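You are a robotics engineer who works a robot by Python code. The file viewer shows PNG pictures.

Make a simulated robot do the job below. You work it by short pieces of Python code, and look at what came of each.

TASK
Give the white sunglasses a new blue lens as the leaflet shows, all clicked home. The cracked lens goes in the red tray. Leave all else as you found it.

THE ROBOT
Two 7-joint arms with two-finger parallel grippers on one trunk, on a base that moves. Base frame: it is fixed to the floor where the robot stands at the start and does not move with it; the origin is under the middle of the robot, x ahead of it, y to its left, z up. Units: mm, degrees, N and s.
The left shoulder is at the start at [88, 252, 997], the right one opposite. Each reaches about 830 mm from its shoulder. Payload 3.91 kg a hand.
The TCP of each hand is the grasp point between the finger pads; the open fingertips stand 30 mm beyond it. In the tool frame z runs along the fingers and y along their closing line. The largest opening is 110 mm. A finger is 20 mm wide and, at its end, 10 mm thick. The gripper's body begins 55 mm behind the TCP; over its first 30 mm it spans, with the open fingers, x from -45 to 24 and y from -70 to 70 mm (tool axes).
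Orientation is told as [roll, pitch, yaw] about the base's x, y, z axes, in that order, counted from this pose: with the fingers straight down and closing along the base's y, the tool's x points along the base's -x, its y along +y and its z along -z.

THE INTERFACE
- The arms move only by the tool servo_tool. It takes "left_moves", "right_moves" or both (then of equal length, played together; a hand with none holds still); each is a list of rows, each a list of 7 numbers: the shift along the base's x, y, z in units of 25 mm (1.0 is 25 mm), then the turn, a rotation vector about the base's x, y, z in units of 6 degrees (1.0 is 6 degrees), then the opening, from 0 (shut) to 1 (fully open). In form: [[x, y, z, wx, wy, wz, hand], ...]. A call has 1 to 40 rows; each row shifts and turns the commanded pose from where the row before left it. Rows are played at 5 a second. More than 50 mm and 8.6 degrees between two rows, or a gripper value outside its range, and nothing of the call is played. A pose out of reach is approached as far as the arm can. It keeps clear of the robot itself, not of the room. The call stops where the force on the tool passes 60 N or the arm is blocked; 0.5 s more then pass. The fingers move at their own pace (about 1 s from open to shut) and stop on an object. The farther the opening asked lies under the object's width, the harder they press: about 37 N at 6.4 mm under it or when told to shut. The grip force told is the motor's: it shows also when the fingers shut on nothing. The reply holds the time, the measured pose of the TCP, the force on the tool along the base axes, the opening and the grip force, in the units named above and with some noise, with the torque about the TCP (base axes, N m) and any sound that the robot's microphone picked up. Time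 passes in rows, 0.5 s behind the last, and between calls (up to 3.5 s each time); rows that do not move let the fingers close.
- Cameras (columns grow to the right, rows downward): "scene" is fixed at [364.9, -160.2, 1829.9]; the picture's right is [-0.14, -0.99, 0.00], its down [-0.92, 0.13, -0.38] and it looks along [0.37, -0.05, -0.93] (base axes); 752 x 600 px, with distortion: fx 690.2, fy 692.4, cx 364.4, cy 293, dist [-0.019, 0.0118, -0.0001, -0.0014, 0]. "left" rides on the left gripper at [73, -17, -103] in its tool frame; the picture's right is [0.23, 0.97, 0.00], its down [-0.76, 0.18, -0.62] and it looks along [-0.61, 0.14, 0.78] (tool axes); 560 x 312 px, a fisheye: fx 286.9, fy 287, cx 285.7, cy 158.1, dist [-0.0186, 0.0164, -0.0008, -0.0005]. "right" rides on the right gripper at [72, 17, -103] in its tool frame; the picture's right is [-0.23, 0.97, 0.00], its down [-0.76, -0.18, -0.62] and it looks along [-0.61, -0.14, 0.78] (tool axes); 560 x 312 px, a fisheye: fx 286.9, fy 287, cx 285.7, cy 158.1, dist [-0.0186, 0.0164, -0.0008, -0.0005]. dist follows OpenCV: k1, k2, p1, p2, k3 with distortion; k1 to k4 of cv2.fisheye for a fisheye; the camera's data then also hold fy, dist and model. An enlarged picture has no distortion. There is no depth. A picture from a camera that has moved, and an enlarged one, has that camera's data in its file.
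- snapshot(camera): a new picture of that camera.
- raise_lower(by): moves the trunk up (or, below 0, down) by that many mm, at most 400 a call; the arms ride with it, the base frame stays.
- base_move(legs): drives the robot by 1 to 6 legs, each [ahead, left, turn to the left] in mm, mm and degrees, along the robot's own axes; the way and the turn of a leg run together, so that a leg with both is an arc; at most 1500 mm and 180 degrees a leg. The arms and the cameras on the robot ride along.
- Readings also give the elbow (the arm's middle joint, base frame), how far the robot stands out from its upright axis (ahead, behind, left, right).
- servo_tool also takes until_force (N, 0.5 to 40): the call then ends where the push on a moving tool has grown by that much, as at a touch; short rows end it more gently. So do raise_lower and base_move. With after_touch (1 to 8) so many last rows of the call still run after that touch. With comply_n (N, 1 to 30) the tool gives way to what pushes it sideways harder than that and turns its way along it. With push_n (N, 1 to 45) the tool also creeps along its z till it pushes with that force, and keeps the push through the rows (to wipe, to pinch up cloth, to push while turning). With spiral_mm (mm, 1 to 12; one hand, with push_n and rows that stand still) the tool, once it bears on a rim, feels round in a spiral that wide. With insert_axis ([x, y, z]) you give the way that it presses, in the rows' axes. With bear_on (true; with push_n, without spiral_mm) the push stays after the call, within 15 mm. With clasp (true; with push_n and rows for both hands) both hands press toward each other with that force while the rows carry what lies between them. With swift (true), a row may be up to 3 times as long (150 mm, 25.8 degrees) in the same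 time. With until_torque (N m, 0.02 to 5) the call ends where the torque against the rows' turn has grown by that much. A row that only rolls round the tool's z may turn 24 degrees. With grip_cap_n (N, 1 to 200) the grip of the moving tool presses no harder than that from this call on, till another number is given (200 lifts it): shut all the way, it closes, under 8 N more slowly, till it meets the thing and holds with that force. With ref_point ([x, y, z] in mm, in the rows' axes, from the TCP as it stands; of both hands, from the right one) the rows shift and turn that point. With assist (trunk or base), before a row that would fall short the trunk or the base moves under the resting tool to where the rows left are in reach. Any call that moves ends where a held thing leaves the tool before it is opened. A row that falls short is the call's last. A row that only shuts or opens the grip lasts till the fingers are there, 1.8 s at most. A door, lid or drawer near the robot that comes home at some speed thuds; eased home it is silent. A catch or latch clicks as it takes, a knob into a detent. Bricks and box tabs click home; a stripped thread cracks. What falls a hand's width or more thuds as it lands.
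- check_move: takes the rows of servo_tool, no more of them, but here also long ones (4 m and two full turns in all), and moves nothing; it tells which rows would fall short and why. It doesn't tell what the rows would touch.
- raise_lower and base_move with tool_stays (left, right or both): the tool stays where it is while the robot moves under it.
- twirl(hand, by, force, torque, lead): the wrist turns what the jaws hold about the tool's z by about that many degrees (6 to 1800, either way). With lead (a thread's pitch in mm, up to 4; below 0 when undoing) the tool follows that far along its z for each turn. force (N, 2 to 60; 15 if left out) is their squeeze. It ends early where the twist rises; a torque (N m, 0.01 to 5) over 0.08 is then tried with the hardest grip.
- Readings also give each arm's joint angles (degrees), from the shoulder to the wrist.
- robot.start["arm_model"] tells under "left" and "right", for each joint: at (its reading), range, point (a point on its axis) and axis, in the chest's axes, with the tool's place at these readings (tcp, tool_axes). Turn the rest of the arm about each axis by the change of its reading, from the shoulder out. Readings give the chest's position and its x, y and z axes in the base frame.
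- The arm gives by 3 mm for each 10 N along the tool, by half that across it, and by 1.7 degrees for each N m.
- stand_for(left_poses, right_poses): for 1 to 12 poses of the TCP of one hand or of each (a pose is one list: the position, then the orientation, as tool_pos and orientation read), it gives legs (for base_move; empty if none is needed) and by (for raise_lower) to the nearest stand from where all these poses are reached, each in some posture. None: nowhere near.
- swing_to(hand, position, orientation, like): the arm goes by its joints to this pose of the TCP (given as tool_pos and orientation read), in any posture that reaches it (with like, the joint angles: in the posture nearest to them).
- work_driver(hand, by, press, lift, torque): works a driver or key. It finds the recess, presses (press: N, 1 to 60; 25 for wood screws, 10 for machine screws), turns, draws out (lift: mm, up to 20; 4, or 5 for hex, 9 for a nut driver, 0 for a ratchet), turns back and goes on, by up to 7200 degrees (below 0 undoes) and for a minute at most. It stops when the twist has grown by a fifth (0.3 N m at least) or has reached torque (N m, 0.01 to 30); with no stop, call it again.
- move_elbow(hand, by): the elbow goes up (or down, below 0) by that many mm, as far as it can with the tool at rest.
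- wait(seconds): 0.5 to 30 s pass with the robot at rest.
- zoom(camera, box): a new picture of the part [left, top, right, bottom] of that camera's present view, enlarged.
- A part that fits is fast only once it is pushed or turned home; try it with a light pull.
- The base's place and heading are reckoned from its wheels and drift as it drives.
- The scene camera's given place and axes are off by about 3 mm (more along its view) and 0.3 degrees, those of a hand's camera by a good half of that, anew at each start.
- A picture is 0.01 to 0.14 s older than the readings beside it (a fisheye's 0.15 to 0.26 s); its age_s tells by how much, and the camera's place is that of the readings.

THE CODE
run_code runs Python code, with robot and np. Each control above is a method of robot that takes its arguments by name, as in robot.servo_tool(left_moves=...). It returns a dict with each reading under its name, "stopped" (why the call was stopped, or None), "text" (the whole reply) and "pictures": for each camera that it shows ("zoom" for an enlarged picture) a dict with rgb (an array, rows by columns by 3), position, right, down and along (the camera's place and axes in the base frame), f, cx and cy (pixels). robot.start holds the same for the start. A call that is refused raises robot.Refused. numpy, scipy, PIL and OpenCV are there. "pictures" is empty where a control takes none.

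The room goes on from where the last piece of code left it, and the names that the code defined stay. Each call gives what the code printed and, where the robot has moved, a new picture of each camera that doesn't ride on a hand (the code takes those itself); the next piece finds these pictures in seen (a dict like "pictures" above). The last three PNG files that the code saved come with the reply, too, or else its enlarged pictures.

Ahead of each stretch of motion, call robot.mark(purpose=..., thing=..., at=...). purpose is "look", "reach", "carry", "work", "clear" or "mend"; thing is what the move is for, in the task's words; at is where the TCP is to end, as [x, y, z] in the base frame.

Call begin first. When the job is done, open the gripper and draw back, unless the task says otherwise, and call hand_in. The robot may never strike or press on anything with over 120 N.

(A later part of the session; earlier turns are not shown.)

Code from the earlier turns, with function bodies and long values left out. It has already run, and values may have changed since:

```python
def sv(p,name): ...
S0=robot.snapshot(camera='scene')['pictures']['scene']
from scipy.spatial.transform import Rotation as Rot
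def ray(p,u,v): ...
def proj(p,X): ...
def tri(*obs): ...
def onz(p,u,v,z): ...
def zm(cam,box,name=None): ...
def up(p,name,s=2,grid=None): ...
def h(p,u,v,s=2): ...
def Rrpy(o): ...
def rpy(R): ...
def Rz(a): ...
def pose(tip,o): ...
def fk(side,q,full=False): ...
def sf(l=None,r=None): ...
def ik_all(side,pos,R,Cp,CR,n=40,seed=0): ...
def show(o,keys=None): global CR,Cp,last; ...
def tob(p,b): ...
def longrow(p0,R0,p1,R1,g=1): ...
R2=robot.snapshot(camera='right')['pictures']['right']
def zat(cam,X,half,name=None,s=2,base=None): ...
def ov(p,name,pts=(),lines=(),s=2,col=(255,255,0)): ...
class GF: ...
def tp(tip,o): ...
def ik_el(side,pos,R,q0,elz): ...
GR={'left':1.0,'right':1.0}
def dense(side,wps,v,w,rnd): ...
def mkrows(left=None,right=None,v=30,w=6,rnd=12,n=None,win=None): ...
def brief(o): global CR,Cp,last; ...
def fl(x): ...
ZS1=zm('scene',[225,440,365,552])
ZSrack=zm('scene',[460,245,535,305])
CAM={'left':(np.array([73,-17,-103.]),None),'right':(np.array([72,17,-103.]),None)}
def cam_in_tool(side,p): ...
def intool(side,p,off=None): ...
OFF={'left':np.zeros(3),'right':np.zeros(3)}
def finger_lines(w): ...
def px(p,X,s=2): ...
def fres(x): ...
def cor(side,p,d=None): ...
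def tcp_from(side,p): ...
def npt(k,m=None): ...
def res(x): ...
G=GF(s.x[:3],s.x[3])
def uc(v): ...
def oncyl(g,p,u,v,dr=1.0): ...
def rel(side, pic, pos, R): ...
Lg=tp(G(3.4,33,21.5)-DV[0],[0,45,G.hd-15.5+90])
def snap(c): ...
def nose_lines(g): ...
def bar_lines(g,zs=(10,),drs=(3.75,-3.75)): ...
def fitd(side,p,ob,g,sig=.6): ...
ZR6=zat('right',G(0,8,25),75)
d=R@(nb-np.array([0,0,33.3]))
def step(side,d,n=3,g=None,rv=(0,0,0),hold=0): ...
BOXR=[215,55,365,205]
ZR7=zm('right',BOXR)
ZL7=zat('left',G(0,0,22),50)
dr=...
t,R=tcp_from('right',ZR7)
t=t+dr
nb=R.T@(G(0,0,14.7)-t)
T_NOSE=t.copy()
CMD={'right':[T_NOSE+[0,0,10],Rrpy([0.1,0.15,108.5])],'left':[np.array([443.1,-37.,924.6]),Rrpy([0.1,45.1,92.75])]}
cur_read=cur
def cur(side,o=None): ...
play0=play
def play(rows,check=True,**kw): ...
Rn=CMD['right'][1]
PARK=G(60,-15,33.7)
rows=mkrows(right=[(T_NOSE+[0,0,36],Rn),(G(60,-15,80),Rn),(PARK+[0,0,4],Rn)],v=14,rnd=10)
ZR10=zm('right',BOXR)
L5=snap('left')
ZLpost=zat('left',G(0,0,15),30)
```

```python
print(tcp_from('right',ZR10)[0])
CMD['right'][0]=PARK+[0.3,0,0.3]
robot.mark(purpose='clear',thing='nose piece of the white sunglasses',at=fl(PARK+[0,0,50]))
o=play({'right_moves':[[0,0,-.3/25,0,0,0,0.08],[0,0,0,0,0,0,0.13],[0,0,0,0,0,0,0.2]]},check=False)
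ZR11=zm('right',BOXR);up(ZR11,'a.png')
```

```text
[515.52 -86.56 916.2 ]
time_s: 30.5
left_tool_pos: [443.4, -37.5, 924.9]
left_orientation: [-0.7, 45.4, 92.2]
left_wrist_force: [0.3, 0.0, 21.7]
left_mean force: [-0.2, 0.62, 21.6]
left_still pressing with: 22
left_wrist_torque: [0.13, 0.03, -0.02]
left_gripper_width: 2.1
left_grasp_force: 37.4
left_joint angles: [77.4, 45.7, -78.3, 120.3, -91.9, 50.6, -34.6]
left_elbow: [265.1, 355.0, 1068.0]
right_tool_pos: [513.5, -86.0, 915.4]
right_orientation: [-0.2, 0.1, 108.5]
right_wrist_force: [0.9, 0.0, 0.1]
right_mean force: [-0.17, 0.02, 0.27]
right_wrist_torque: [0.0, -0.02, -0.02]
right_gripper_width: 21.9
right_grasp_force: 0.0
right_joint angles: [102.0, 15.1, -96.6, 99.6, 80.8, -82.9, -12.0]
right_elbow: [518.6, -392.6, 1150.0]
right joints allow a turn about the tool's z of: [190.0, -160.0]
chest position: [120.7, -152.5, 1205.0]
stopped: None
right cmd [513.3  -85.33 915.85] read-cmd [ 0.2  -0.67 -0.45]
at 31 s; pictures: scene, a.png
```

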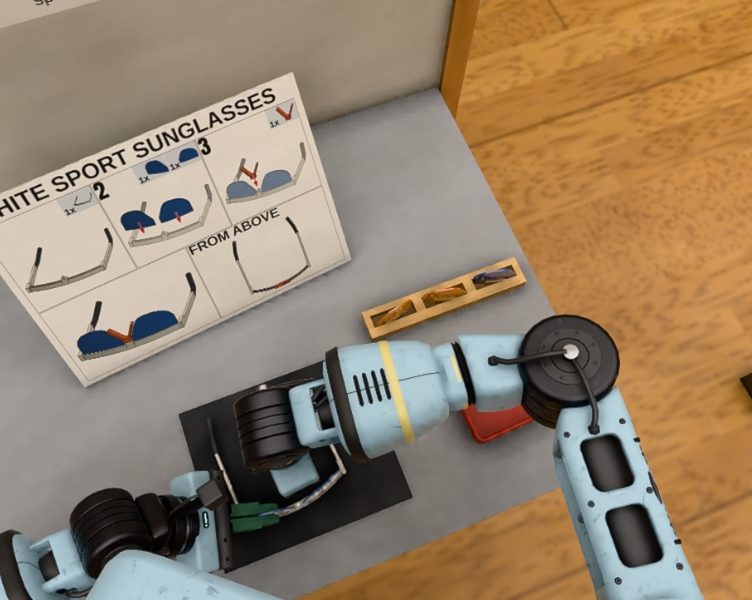

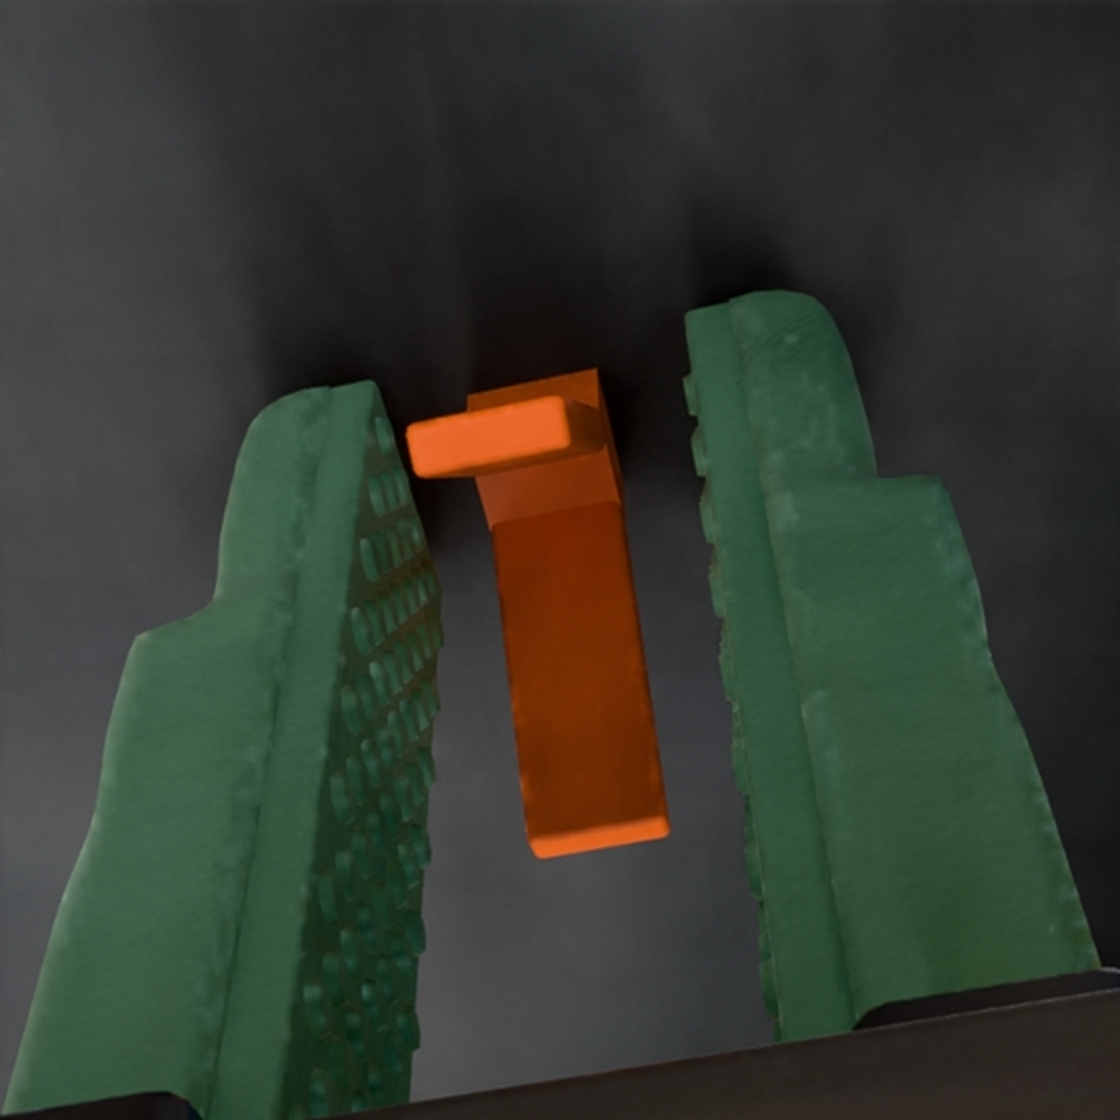

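```python
T_PARK=CMD['right'][0].copy()
Hd=tp(G(0.9,-14,2.8),[0,0,G.hd+90+5])
rows=mkrows(right=[(T_PARK+[0,0,52],Rn,.2),(Hd[0]+[0,0,56],Hd[1],.22),(*Hd,.17)],v=17,rnd=7)
# clearance of the path to the intact lens
p=CMD['right'][0].copy()
for r in rows['right_moves']:
    p+=np.array(r[:3])*25;print(np.round(G.inv(p-[0,0,30]),1),end='; ')
print()
n=len(rows['right_moves'])
print(robot.check_move(right_moves=rows['right_moves']+[[0]*7]*2,left_moves=[[0]*7]*n+[[0,0,.6,0,0,0,0],[0,1,2,0,0,0,0]])['text'])
```

```text
[ 60.3 -15.1   7.2]; [ 60.3 -15.1  17.5]; [ 60.3 -15.1  34. ]; [ 59.  -15.1  50.7]; [ 46.1 -14.8  56.4]; [ 28.3 -14.5  57.4]; [ 10.7 -14.2  58. ]; [  1.3 -14.   50.1]; [  0.9 -14.   32.6]; [  0.9 -14.   16.2]; [  0.9 -14.    6.1]; [  0.9 -14.    2.8]; 
every row is in reach
at 31 s; pictures: scene
```

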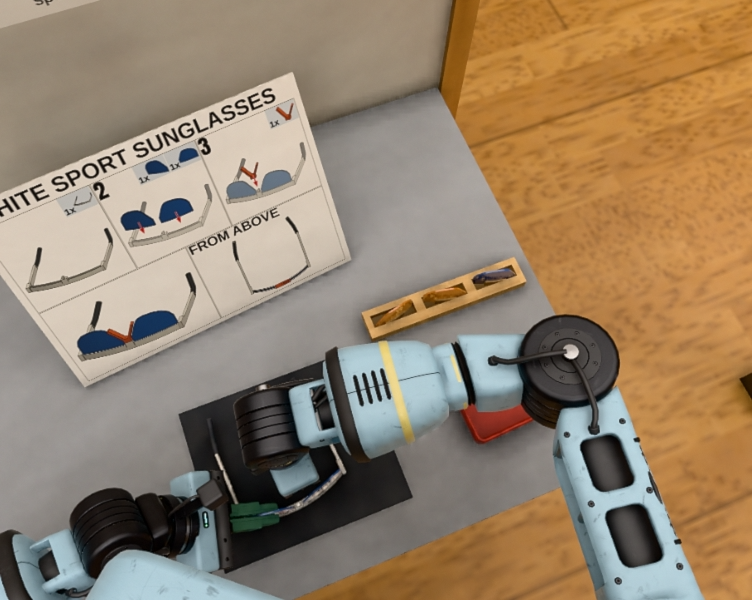

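```python
rows=mkrows(right=[(T_PARK+[0,0,52],Rn,.2),(Hd[0]+[0,0,58],Hd[1],.22),(*Hd,.17)],v=15,rnd=7)
robot.mark(purpose='reach',thing='frame of the white sunglasses',at=fl(Hd[0]))
o=play(rows)
def atcmd(side,p):
    q=dict(p);t,R=CMD[side];c,Rc=CAM[side];q['position']=t+R@(c+OFF[side]);M=R@Rc;q['right'],q['down'],q['along']=M[:,0],M[:,1],M[:,2];return q
def post_lines(g):
    return [g.w([[4,5,14.7],[4,-5,14.7],[-4,-5,14.7],[-4,5,14.7],[4,5,14.7]]),g.w([[2,2,19.7],[2,-2,19.7],[-2,-2,19.7],[-2,2,19.7],[2,2,19.7]])]
ZR12=zm('right',BOXR);ov(atcmd('right',ZR12),'a.png',lines=bar_lines(G)+post_lines(G))
ZL12=zat('left',G(0,0,15),55);up(ZL12,'b.png')
```

```text
time_s: 33.9
left_tool_pos: [443.4, -37.6, 924.9]
left_orientation: [-0.7, 45.4, 92.2]
left_wrist_force: [-0.7, 0.8, 21.2]
left_still pressing with: 22
left_wrist_torque: [0.08, 0.0, -0.01]
left_gripper_width: 2.1
left_grasp_force: 37.1
left_joint angles: [77.4, 45.7, -78.3, 120.3, -91.9, 50.6, -34.6]
left_elbow: [266.4, 349.8, 1070.0]
right_tool_pos: [457.3, -104.1, 915.9]
right_orientation: [-0.1, -0.1, 112.9]
right_wrist_force: [-1.0, -0.4, -0.2]
right_wrist_torque: [-0.02, 0.01, -0.01]
right_gripper_width: 20.1
right_grasp_force: 0.1
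right_joint angles: [101.2, 17.2, -97.6, 112.0, 78.3, -83.9, -6.0]
right_elbow: [516.5, -407.1, 1142.3]
right joints allow a turn about the tool's z of: [190.0, -160.0]
chest position: [120.2, -151.3, 1203.8]
stopped: None
right cmd [ 456.56 -102.9   914.95] read-cmd [ 0.74 -1.2   0.95]
at 34 s; pictures: scene, a.png, b.png
```

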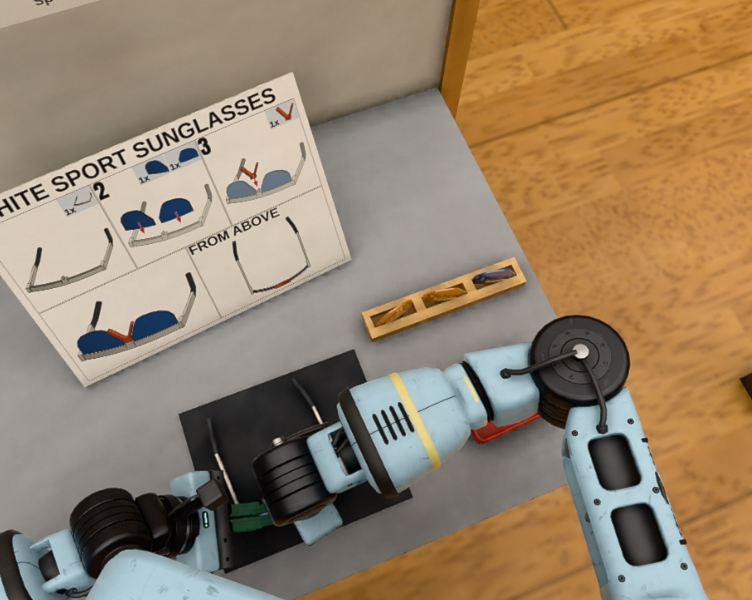

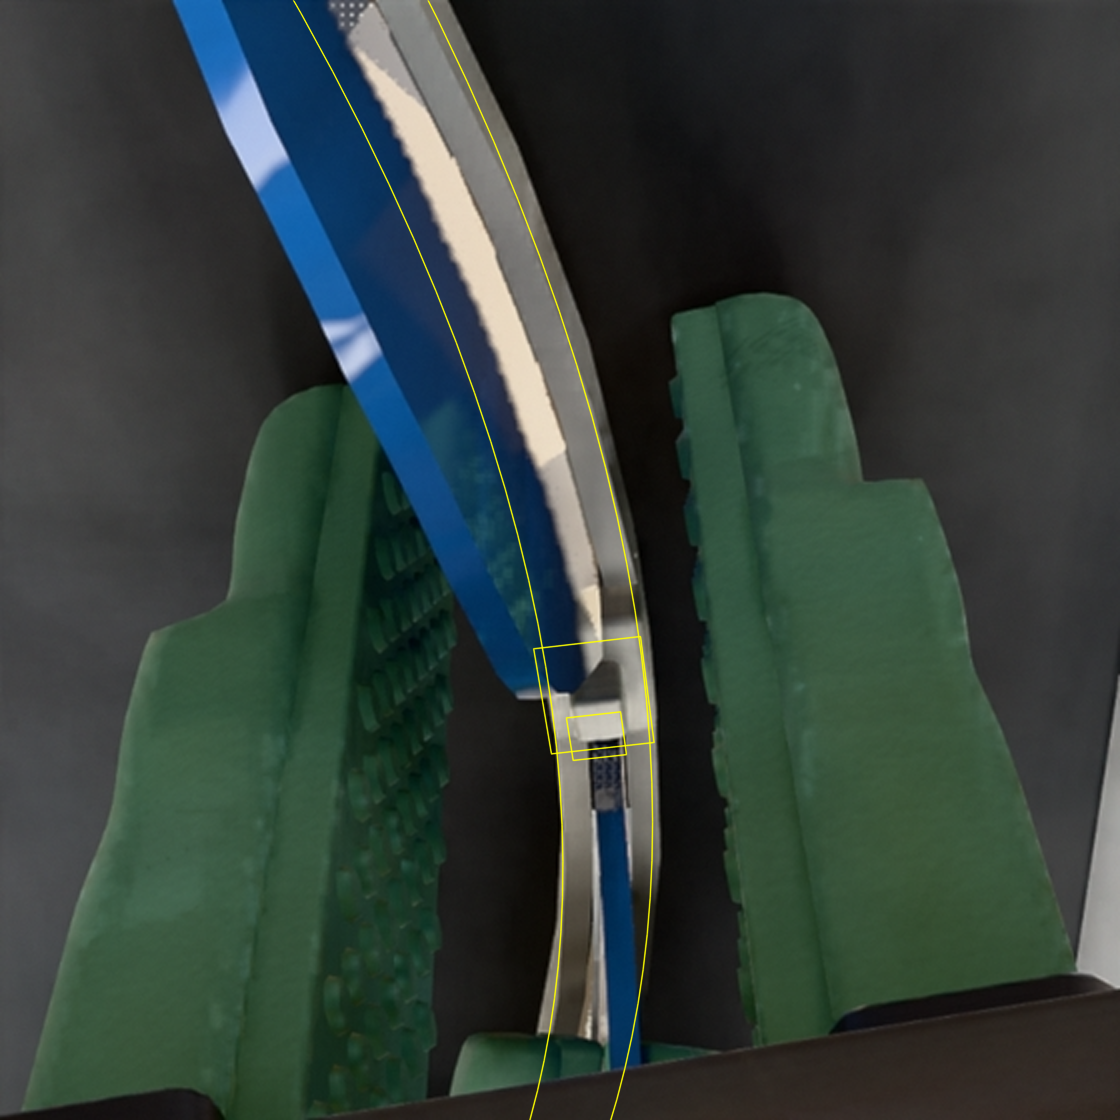

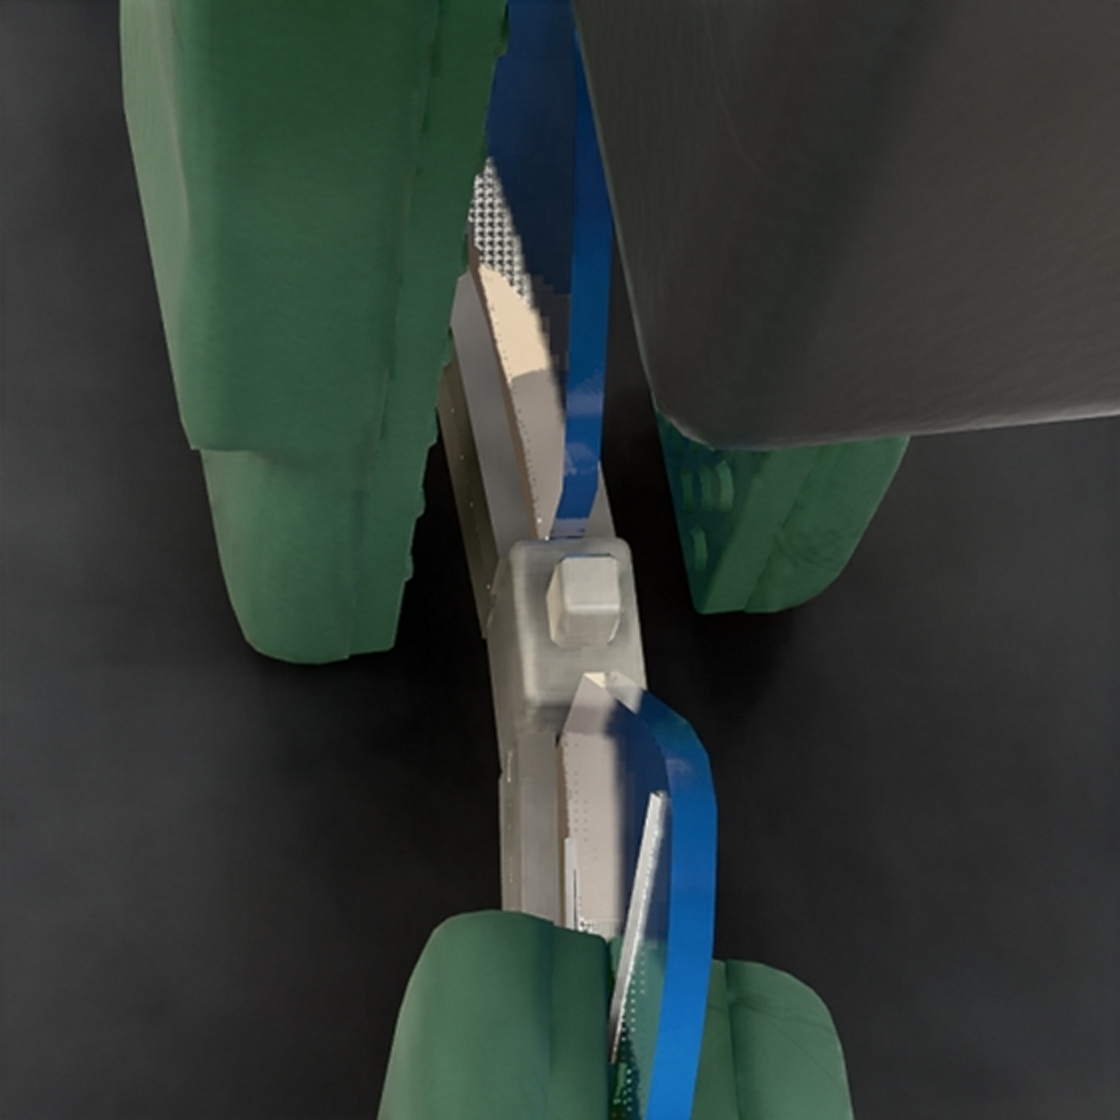

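```python
robot.mark(purpose='work',thing='frame of the white sunglasses (hold it down)',at=fl(Hd[0]))
o=play({'right_moves':[[0,0,0,0,0,0,0]]},check=False)
o=play({'right_moves':[[0,0,0,0,0,0,0]]*4},check=False,push_n=25,bear_on=True)
robot.mark(purpose='work',thing='cracked lens (pull it out)',at=fl(CMD['left'][0]+[0,0,14]))
o=play({'left_moves':[[0,0,1.5/25,0,0,0,0]]*11})
ZR13=zm('right',BOXR);up(ZR13,'a.png')
ZL13=zat('left',G(3,25,25),90);up(ZL13,'b.png')
```

```text
time_s: 34.5
left_tool_pos: [443.4, -37.6, 924.9]
left_orientation: [-0.6, 45.4, 92.0]
left_wrist_force: [0.7, -0.4, 22.1]
left_mean force: [0.09, 0.47, 21.2]
left_still pressing with: 22
left_wrist_torque: [0.08, 0.07, -0.06]
left_gripper_width: 2.1
left_grasp_force: 37.0
left_joint angles: [77.4, 45.7, -78.3, 120.3, -91.8, 50.7, -34.7]
left_elbow: [266.4, 349.8, 1070.0]
right_tool_pos: [456.1, -105.7, 915.8]
right_orientation: [-0.1, 0.0, 113.2]
right_wrist_force: [-0.6, -1.2, -0.2]
right_mean force: [-0.23, -0.63, 0.03]
right_wrist_torque: [-0.01, -0.01, 0.17]
right_gripper_width: 7.8
right_grasp_force: 36.6
right_joint angles: [101.2, 17.3, -97.6, 112.2, 78.3, -83.8, -6.2]
right_elbow: [516.5, -407.1, 1142.3]
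right joints allow a turn about the tool's z of: [190.0, -160.0]
chest position: [120.1, -151.4, 1203.8]
stopped: None
right cmd [ 456.56 -102.9   914.95] read-cmd [-0.46 -2.8   0.85]
time_s: 35.5
left_tool_pos: [443.4, -37.6, 924.9]
left_orientation: [-0.8, 45.3, 92.1]
left_wrist_force: [0.9, 2.3, 21.8]
left_mean force: [1.55, 1.51, 21.14]
left_still pressing with: 22
left_wrist_torque: [0.08, 0.03, -0.05]
left_gripper_width: 2.1
left_grasp_force: 37.0
left_joint angles: [77.4, 45.7, -78.3, 120.1, -91.8, 50.7, -34.8]
left_elbow: [263.9, 352.4, 1064.5]
right_tool_pos: [456.1, -105.7, 915.6]
right_orientation: [-0.4, 0.0, 113.1]
right_wrist_force: [-1.6, -7.2, 26.9]
right_mean force: [-1.64, -5.6, 19.27]
right_still pressing with: 25
right_wrist_torque: [-0.1, 0.11, 0.19]
right_gripper_width: 7.8
right_grasp_force: 37.3
right_joint angles: [101.0, 17.3, -97.5, 111.9, 78.2, -83.8, -6.6]
right_elbow: [519.1, -404.7, 1143.7]
right joints allow a turn about the tool's z of: [190.0, -160.0]
chest position: [120.4, -151.4, 1204.2]
stopped: None
right cmd [ 456.56 -102.9   914.95] read-cmd [-0.46 -2.8   0.65]
  (cmd reset to reading)
time_s: 38.8
left_tool_pos: [443.0, -37.8, 930.3]
left_orientation: [-0.3, 45.1, 92.6]
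left_wrist_force: [-0.4, -0.6, -0.2]
left_wrist_torque: [-0.02, -0.04, 0.0]
left_gripper_width: 2.1
left_grasp_force: 37.3
left_joint angles: [78.0, 45.7, -77.7, 120.7, -91.3, 51.7, -33.7]
left_elbow: [265.4, 355.3, 1066.0]
right_tool_pos: [456.2, -105.4, 915.6]
right_orientation: [-0.3, 0.0, 113.1]
right_wrist_force: [-3.6, -6.1, 24.9]
right_still pressing with: 25
right_wrist_torque: [-0.12, 0.14, 0.18]
right_gripper_width: 7.8
right_grasp_force: 36.8
right_joint angles: [101.1, 17.2, -97.4, 112.0, 78.2, -83.9, -6.5]
right_elbow: [519.1, -404.7, 1143.7]
left joints allow a turn about the tool's z of: [130.0, -200.0]
chest position: [119.7, -152.2, 1204.0]
heard: pop
stopped: None
left cmd [443.1 -37.  941.1] read-cmd [ -0.1  -0.8 -10.8]
  (cmd reset to reading)
at 39 s; pictures: scene, a.png, b.png
```

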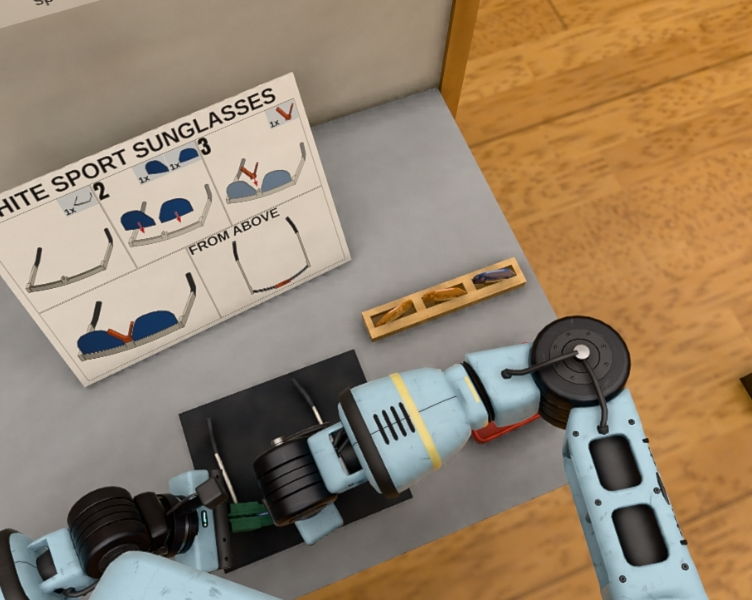

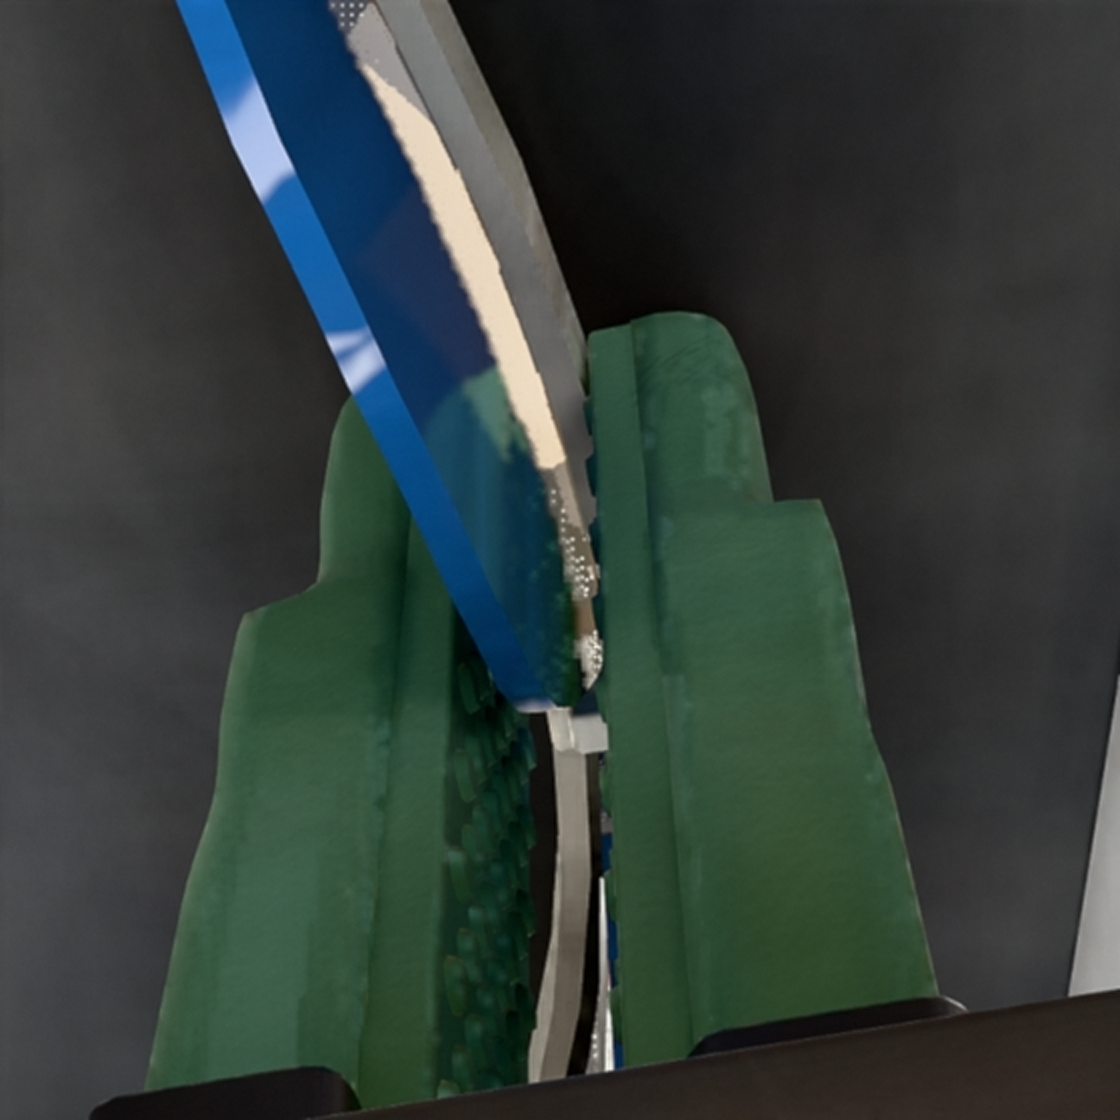

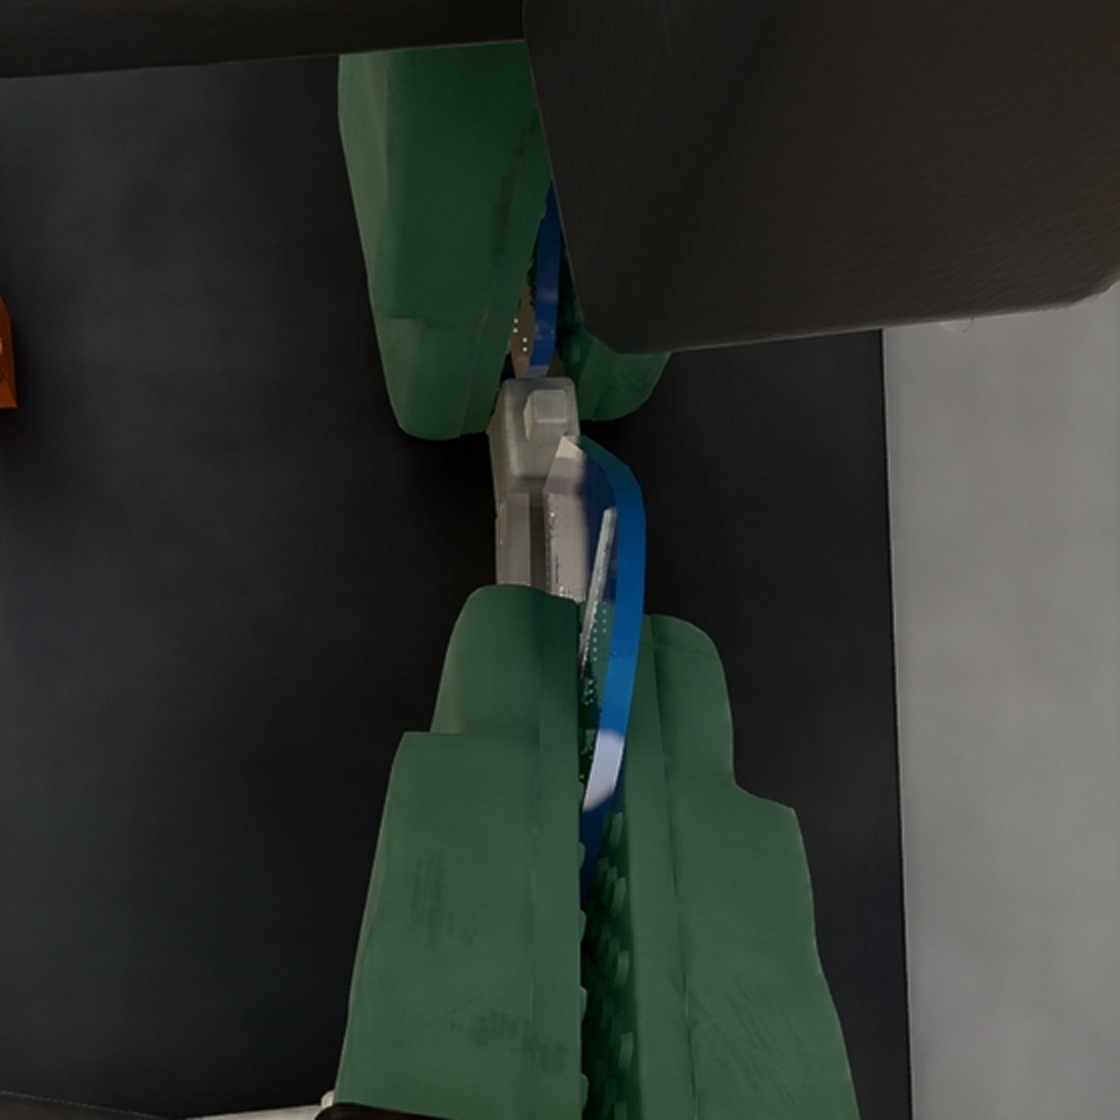

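```python
robot.mark(purpose='work',thing='cracked lens (pull it out)',at=fl(CMD['left'][0]+[0,0,24]))
lm=[[0,0,d/25,0,0,0,0] for d in (2,4,6,6,4,2)]
rm=[[0,0,d/25,0,0,0,0] for d in (0,0,1.5,3,3,1.5)]
o=play({'left_moves':lm,'right_moves':rm})
ZL14=zat('left',G(3,25,25),90);up(ZL14,'b.png')
sv(ZSrack,'a.png')
```

```text
time_s: 41.1
left_tool_pos: [442.9, -38.4, 954.9]
left_orientation: [-0.1, 45.1, 92.7]
left_wrist_force: [-0.5, 0.5, -0.4]
left_wrist_torque: [0.0, 0.01, 0.01]
left_gripper_width: 2.1
left_grasp_force: 36.8
left_joint angles: [80.1, 46.0, -76.2, 122.8, -90.1, 53.6, -31.0]
left_elbow: [269.4, 358.2, 1078.8]
right_tool_pos: [457.7, -102.1, 915.6]
right_orientation: [-0.5, 0.1, 112.8]
right_wrist_force: [2.2, 2.0, 3.6]
right_wrist_torque: [0.03, -0.02, -0.01]
right_gripper_width: 7.7
right_grasp_force: 37.3
right_joint angles: [101.1, 17.3, -97.4, 112.3, 77.9, -84.0, -5.8]
right_elbow: [519.1, -404.7, 1143.7]
left joints allow a turn about the tool's z of: [140.0, -200.0]
right joints allow a turn about the tool's z of: [190.0, -160.0]
chest position: [122.2, -151.0, 1204.3]
stopped: None
left cmd [443.  -37.8 954.3] read-cmd [-0.1 -0.6  0.6]
right cmd [ 456.1 -105.7  924.6] read-cmd [ 1.6  3.6 -9. ]
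  (cmd reset to reading)
at 41 s; pictures: scene, b.png, a.png
```

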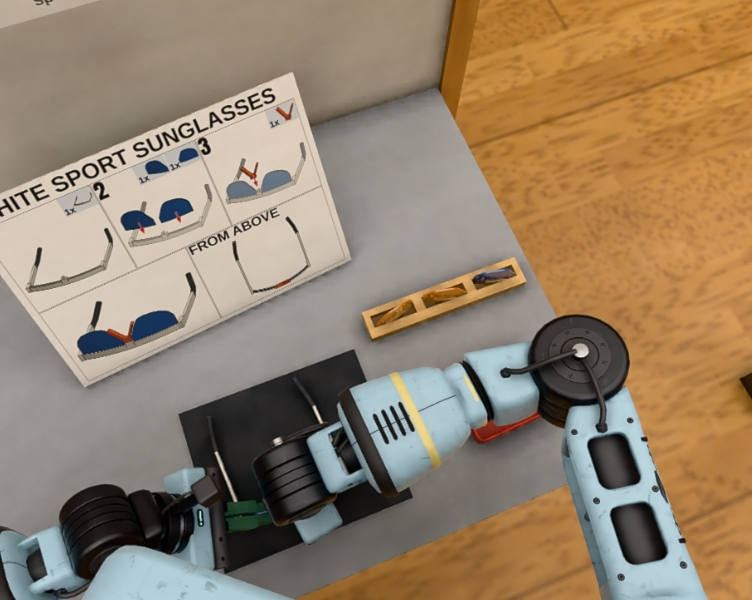

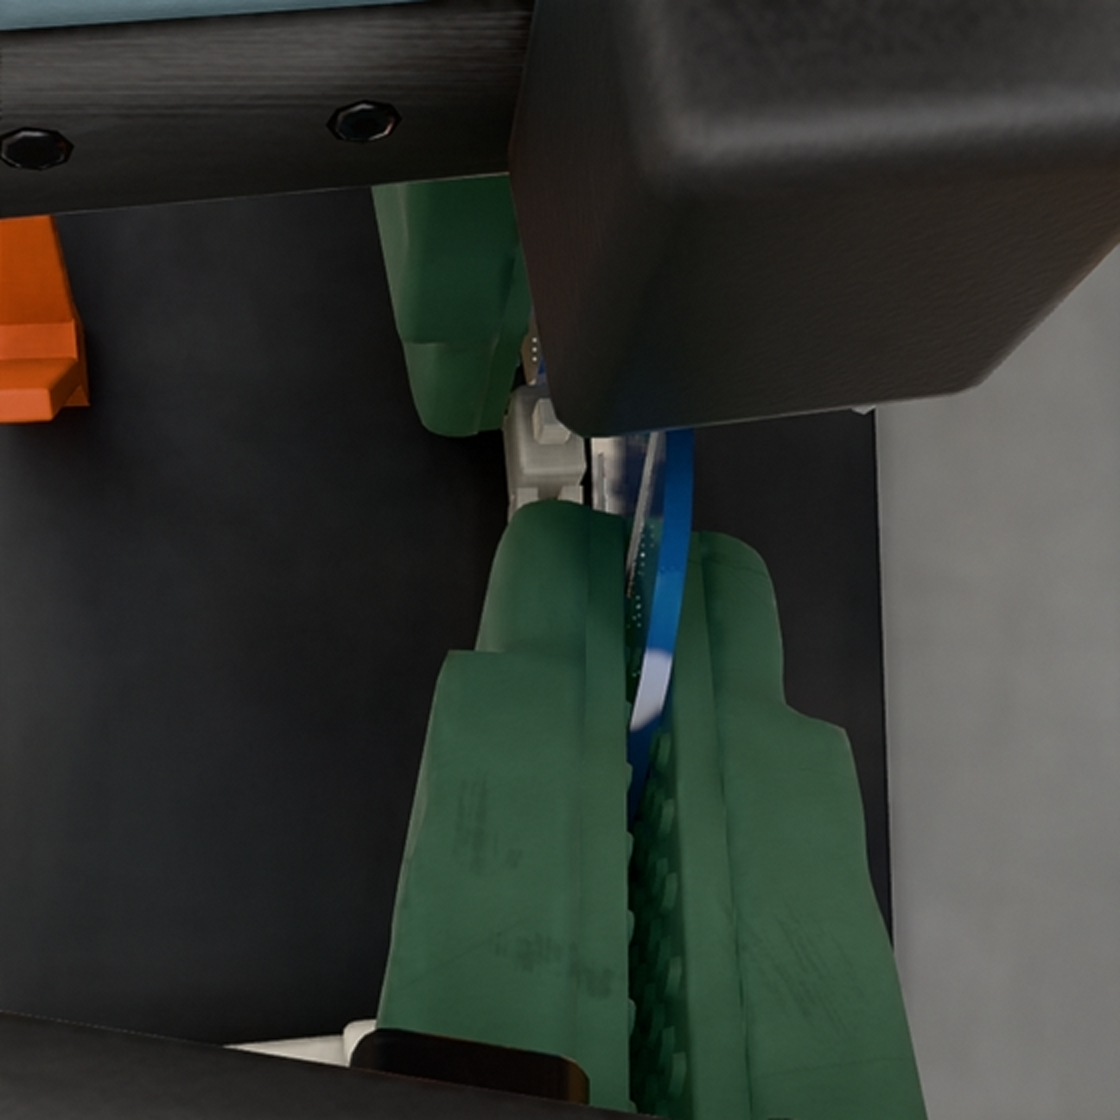

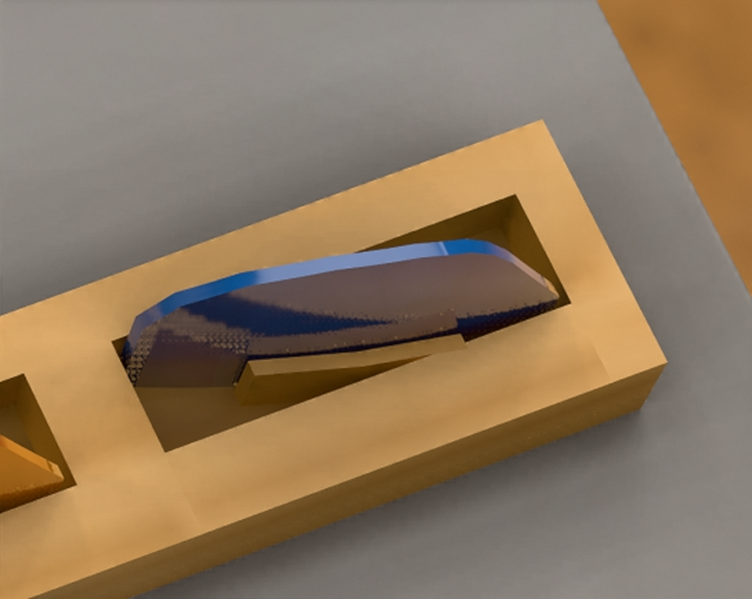

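```python
a=onz(ZS1,391,348,G.o[2]+22);dS=G(0,0,22)-a;print('scene offset',dS)
Sc=dict(S0);Sc['position']=S0['position']+dS;ZSr=dict(ZSrack);ZSr['position']=ZSrack['position']+dS
r2=cor('right',R2)
for suv,ruv in [((450,380),(771,262)),((527,344),(576,313)),((562,403),(523,180)),((481,441),(748,117))]: print('tray',tri((Sc,*suv),h(r2,*ruv)))
print('table corner',tri((Sc,628,456),h(r2,366,40)))
print('rack top corner',tri((ZSr,667,362),h(r2,551,404)),'bottom',tri((ZSr,640,409),h(r2,551,389)))
for uv in [(112,341),(516,194),(571,303),(165,452)]: print('slot',onz(ZSr,*uv,895))
for uv in [(262,275),(350,260),(445,247)]: print('top',onz(ZSr,*uv,924))
for uv in [(250,362),(462,335)]: print('rib',onz(ZSr,*uv,895))
print('bottom outer',onz(ZSr,134,387,882))
```

```text
scene offset [-4.89 -3.57  0.  ]
tray (array([ 586.41, -313.72,  907.63]), [0.09, 0.09])
tray (array([ 623.83, -431.88,  903.19]), [0.45, 0.45])
tray (array([ 533.7 , -458.89,  902.54]), [1.77, 1.77])
tray (array([ 497.7 , -339.1 ,  906.82]), [1.44, 1.44])
table corner (array([ 463.5 , -572.3 ,  793.96]), [1.16, 1.16])
rack top corner (array([ 722.2 , -455.45,  889.46]), [1.02, 1.02]) bottom (array([ 721.58, -455.26,  873.71]), [0.39, 0.39])
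slot [ 734.93 -374.48  895.  ]
slot [ 750.1  -438.58  895.  ]
slot [ 731.69 -442.82  895.  ]
slot [ 716.51 -378.74  895.  ]
top [ 730.48 -391.24  924.  ]
top [ 731.07 -404.22  924.  ]
top [ 731.21 -418.16  924.  ]
rib [ 728.86 -393.95  895.  ]
rib [ 728.84 -425.78  895.  ]
bottom outer [ 732.38 -379.21  882.  ]
at 41 s; pictures: none, as the robot has not moved
```

```python
BL=np.array([731.,-409,900.])
Rb=tp(BL+[0,0,42],[0,0,90])
pr,Rr=cur('right');pl,Rl=cur('left')
lens_bot_tool=Lg[1].T@(G(uc(38)+1.5,38,5)-Lg[0]);print(lens_bot_tool)
yawT=112
axis=Rz(yawT)@[1,0,0]
RT=Rot.from_rotvec(axis*np.radians(-18)).as_matrix()@Rrpy([0,45,yawT])
print('lens up dir',RT@(Lg[1].T@[0,0,1]))
botT=np.array([560,-386,883.])+Rz(17)@[16,4,0]
LT=botT-RT@lens_bot_tool;print(LT,rpy(RT))
rows=mkrows(right=[(pr+[0,0,72],Rr,.22),(Rb[0]+[0,0,18],Rb[1],.24),(*Rb,.24)],
            left=[(pl+[0,0,40],Rl),(LT+[0,0,75],RT),(LT+[0,0,6],RT)],v=32,rnd=12,win={'right':(0,.68),'left':(.24,1)})
print(len(rows['left_moves']))
p=pr.copy();q=pl.copy()
for r,l in zip(rows['right_moves'],rows['left_moves']):
    p+=np.array(r[:3])*25;q+=np.array(l[:3])*25;print(np.round(G.inv(p-[0,0,30])),np.round(G.inv(q+Rl@lens_bot_tool)))
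print(robot.check_move(**rows)['text'])
```

```text
[-15.61  -0.86  37.32]
lens up dir [-0.29 -0.12  0.95]
[ 556.9  -367.9   918.33] [-24.68  42.26  94.83]
26
[  2. -14.   8.] [ 5. 37. 35.]
[  2. -14.  23.] [ 5. 37. 35.]
[  2. -14.  46.] [ 5. 37. 35.]
[  5. -20.  72.] [ 5. 37. 35.]
[ 18. -50.  76.] [ 5. 37. 35.]
[ 32. -83.  76.] [ 5. 37. 35.]
[  47. -117.   76.] [ 5. 37. 37.]
[  61. -150.   76.] [ 5. 37. 46.]
[  76. -183.   77.] [ 5. 36. 60.]
[  90. -217.   77.] [ 5. 26. 73.]
[ 105. -250.   77.] [ 6. -1. 75.]
[ 119. -283.   77.] [  6. -30.  75.]
[ 134. -317.   77.] [  6. -60.  74.]
[ 148. -350.   78.] [  7. -90.  74.]
[ 159. -376.   77.] [   7. -120.   74.]
[ 165. -388.   70.] [   8. -149.   74.]
[ 165. -390.   62.] [   8. -179.   74.]
[ 166. -391.   60.] [   8. -209.   74.]
[ 166. -391.   60.] [   9. -238.   74.]
[ 166. -391.   60.] [   9. -268.   74.]
[ 166. -391.   60.] [  10. -297.   73.]
[ 166. -391.   60.] [  10. -312.   58.]
[ 166. -391.   60.] [  10. -312.   35.]
[ 166. -391.   60.] [  10. -312.   18.]
[ 166. -391.   60.] [  10. -312.    8.]
[ 166. -391.   60.] [  10. -312.    5.]
every row is in reach
at 41 s; pictures: scene
```

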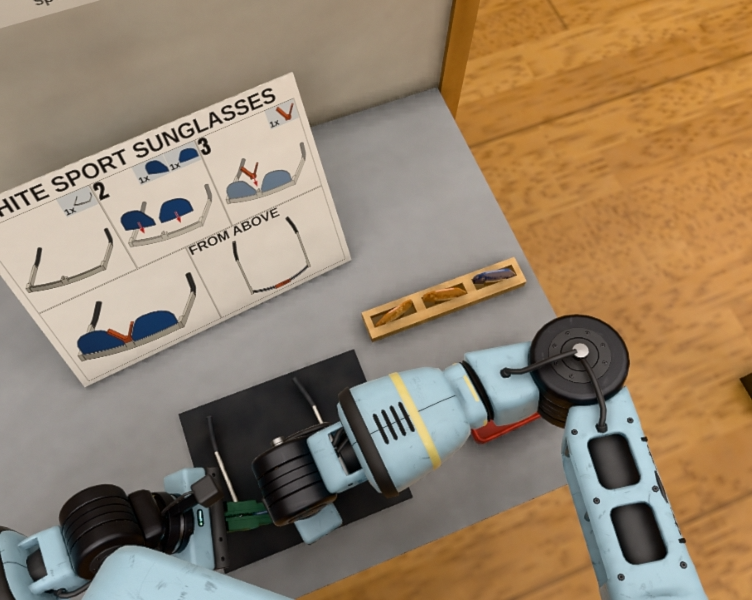

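```python
robot.mark(purpose='clear',thing='frame of the white sunglasses',at=fl(pr+[0,0,72]))
o=play({'right_moves':[[0,0,.8/25,0,0,0,.1],[0,0,0,0,0,0,.22]]},check=False)
pr,Rr=cur('right')
rows=mkrows(right=[(pr+[0,0,72],Rr,.22),(Rb[0]+[0,0,18],Rb[1],.22),(*Rb,.22)],
            left=[(pl+[0,0,40],Rl),(LT+[0,0,75],RT),(LT+[0,0,7],RT)],v=30,rnd=12,win={'right':(0,.68),'left':(.24,1)})
robot.mark(purpose='carry',thing='cracked lens to the red tray',at=fl(LT))
o=play(rows)
L6=snap('left');up(L6,'a.png')
R6=snap('right');up(R6,'b.png')
ZR15=zm('right',[200,10,390,200]);up(ZR15,'c.png')
```

```text
time_s: 42.6
left_tool_pos: [442.3, -38.1, 954.8]
left_orientation: [0.0, 45.1, 92.7]
left_wrist_force: [-0.3, -0.9, -0.5]
left_wrist_torque: [0.02, -0.03, 0.02]
left_gripper_width: 2.1
left_grasp_force: 36.7
left_joint angles: [80.0, 46.0, -76.2, 122.7, -90.1, 53.6, -31.1]
left_elbow: [269.4, 358.2, 1078.8]
right_tool_pos: [456.9, -104.1, 913.7]
right_orientation: [0.0, -0.2, 112.8]
right_wrist_force: [0.5, 0.7, -0.7]
right_wrist_torque: [0.02, -0.04, 0.02]
right_gripper_width: 24.6
right_grasp_force: 0.1
right_joint angles: [100.8, 17.5, -97.4, 112.3, 78.0, -83.8, -6.0]
right_elbow: [517.6, -406.4, 1144.5]
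right joints allow a turn about the tool's z of: [190.0, -160.0]
chest position: [122.1, -151.2, 1204.2]
stopped: None
right cmd [ 457.7 -102.1  916.4] read-cmd [-0.8 -2.  -2.7]
time_s: 48.9
left_tool_pos: [555.6, -367.3, 925.1]
left_orientation: [-24.9, 42.2, 94.8]
left_wrist_force: [-0.6, 0.3, 0.0]
left_wrist_torque: [-0.02, 0.02, 0.02]
left_gripper_width: 2.1
left_grasp_force: 37.2
left_joint angles: [82.5, -14.8, -88.2, 77.2, -145.4, 52.1, 13.8]
left_elbow: [390.0, 39.2, 1054.9]
right_tool_pos: [730.4, -410.0, 968.7]
right_orientation: [0.0, -0.2, 89.6]
right_wrist_force: [-0.8, 0.8, 0.9]
right_wrist_torque: [0.03, 0.02, -0.01]
right_gripper_width: 24.6
right_grasp_force: 0.1
right_joint angles: [105.6, 48.2, -89.8, 75.0, 88.0, -86.2, -51.9]
right_elbow: [466.0, -573.9, 1179.1]
left joints allow a turn about the tool's z of: [70.0, -40.0]
right joints allow a turn about the tool's z of: [220.0, -120.0]
chest position: [122.0, -151.2, 1204.4]
stopped: None
left cmd [ 556.9  -367.9   925.33] read-cmd [-1.3   0.6  -0.23]
right cmd [ 731. -409.  972.] read-cmd [-0.6 -1.  -3.3]
at 49 s; pictures: scene, a.png, b.png, c.png
```

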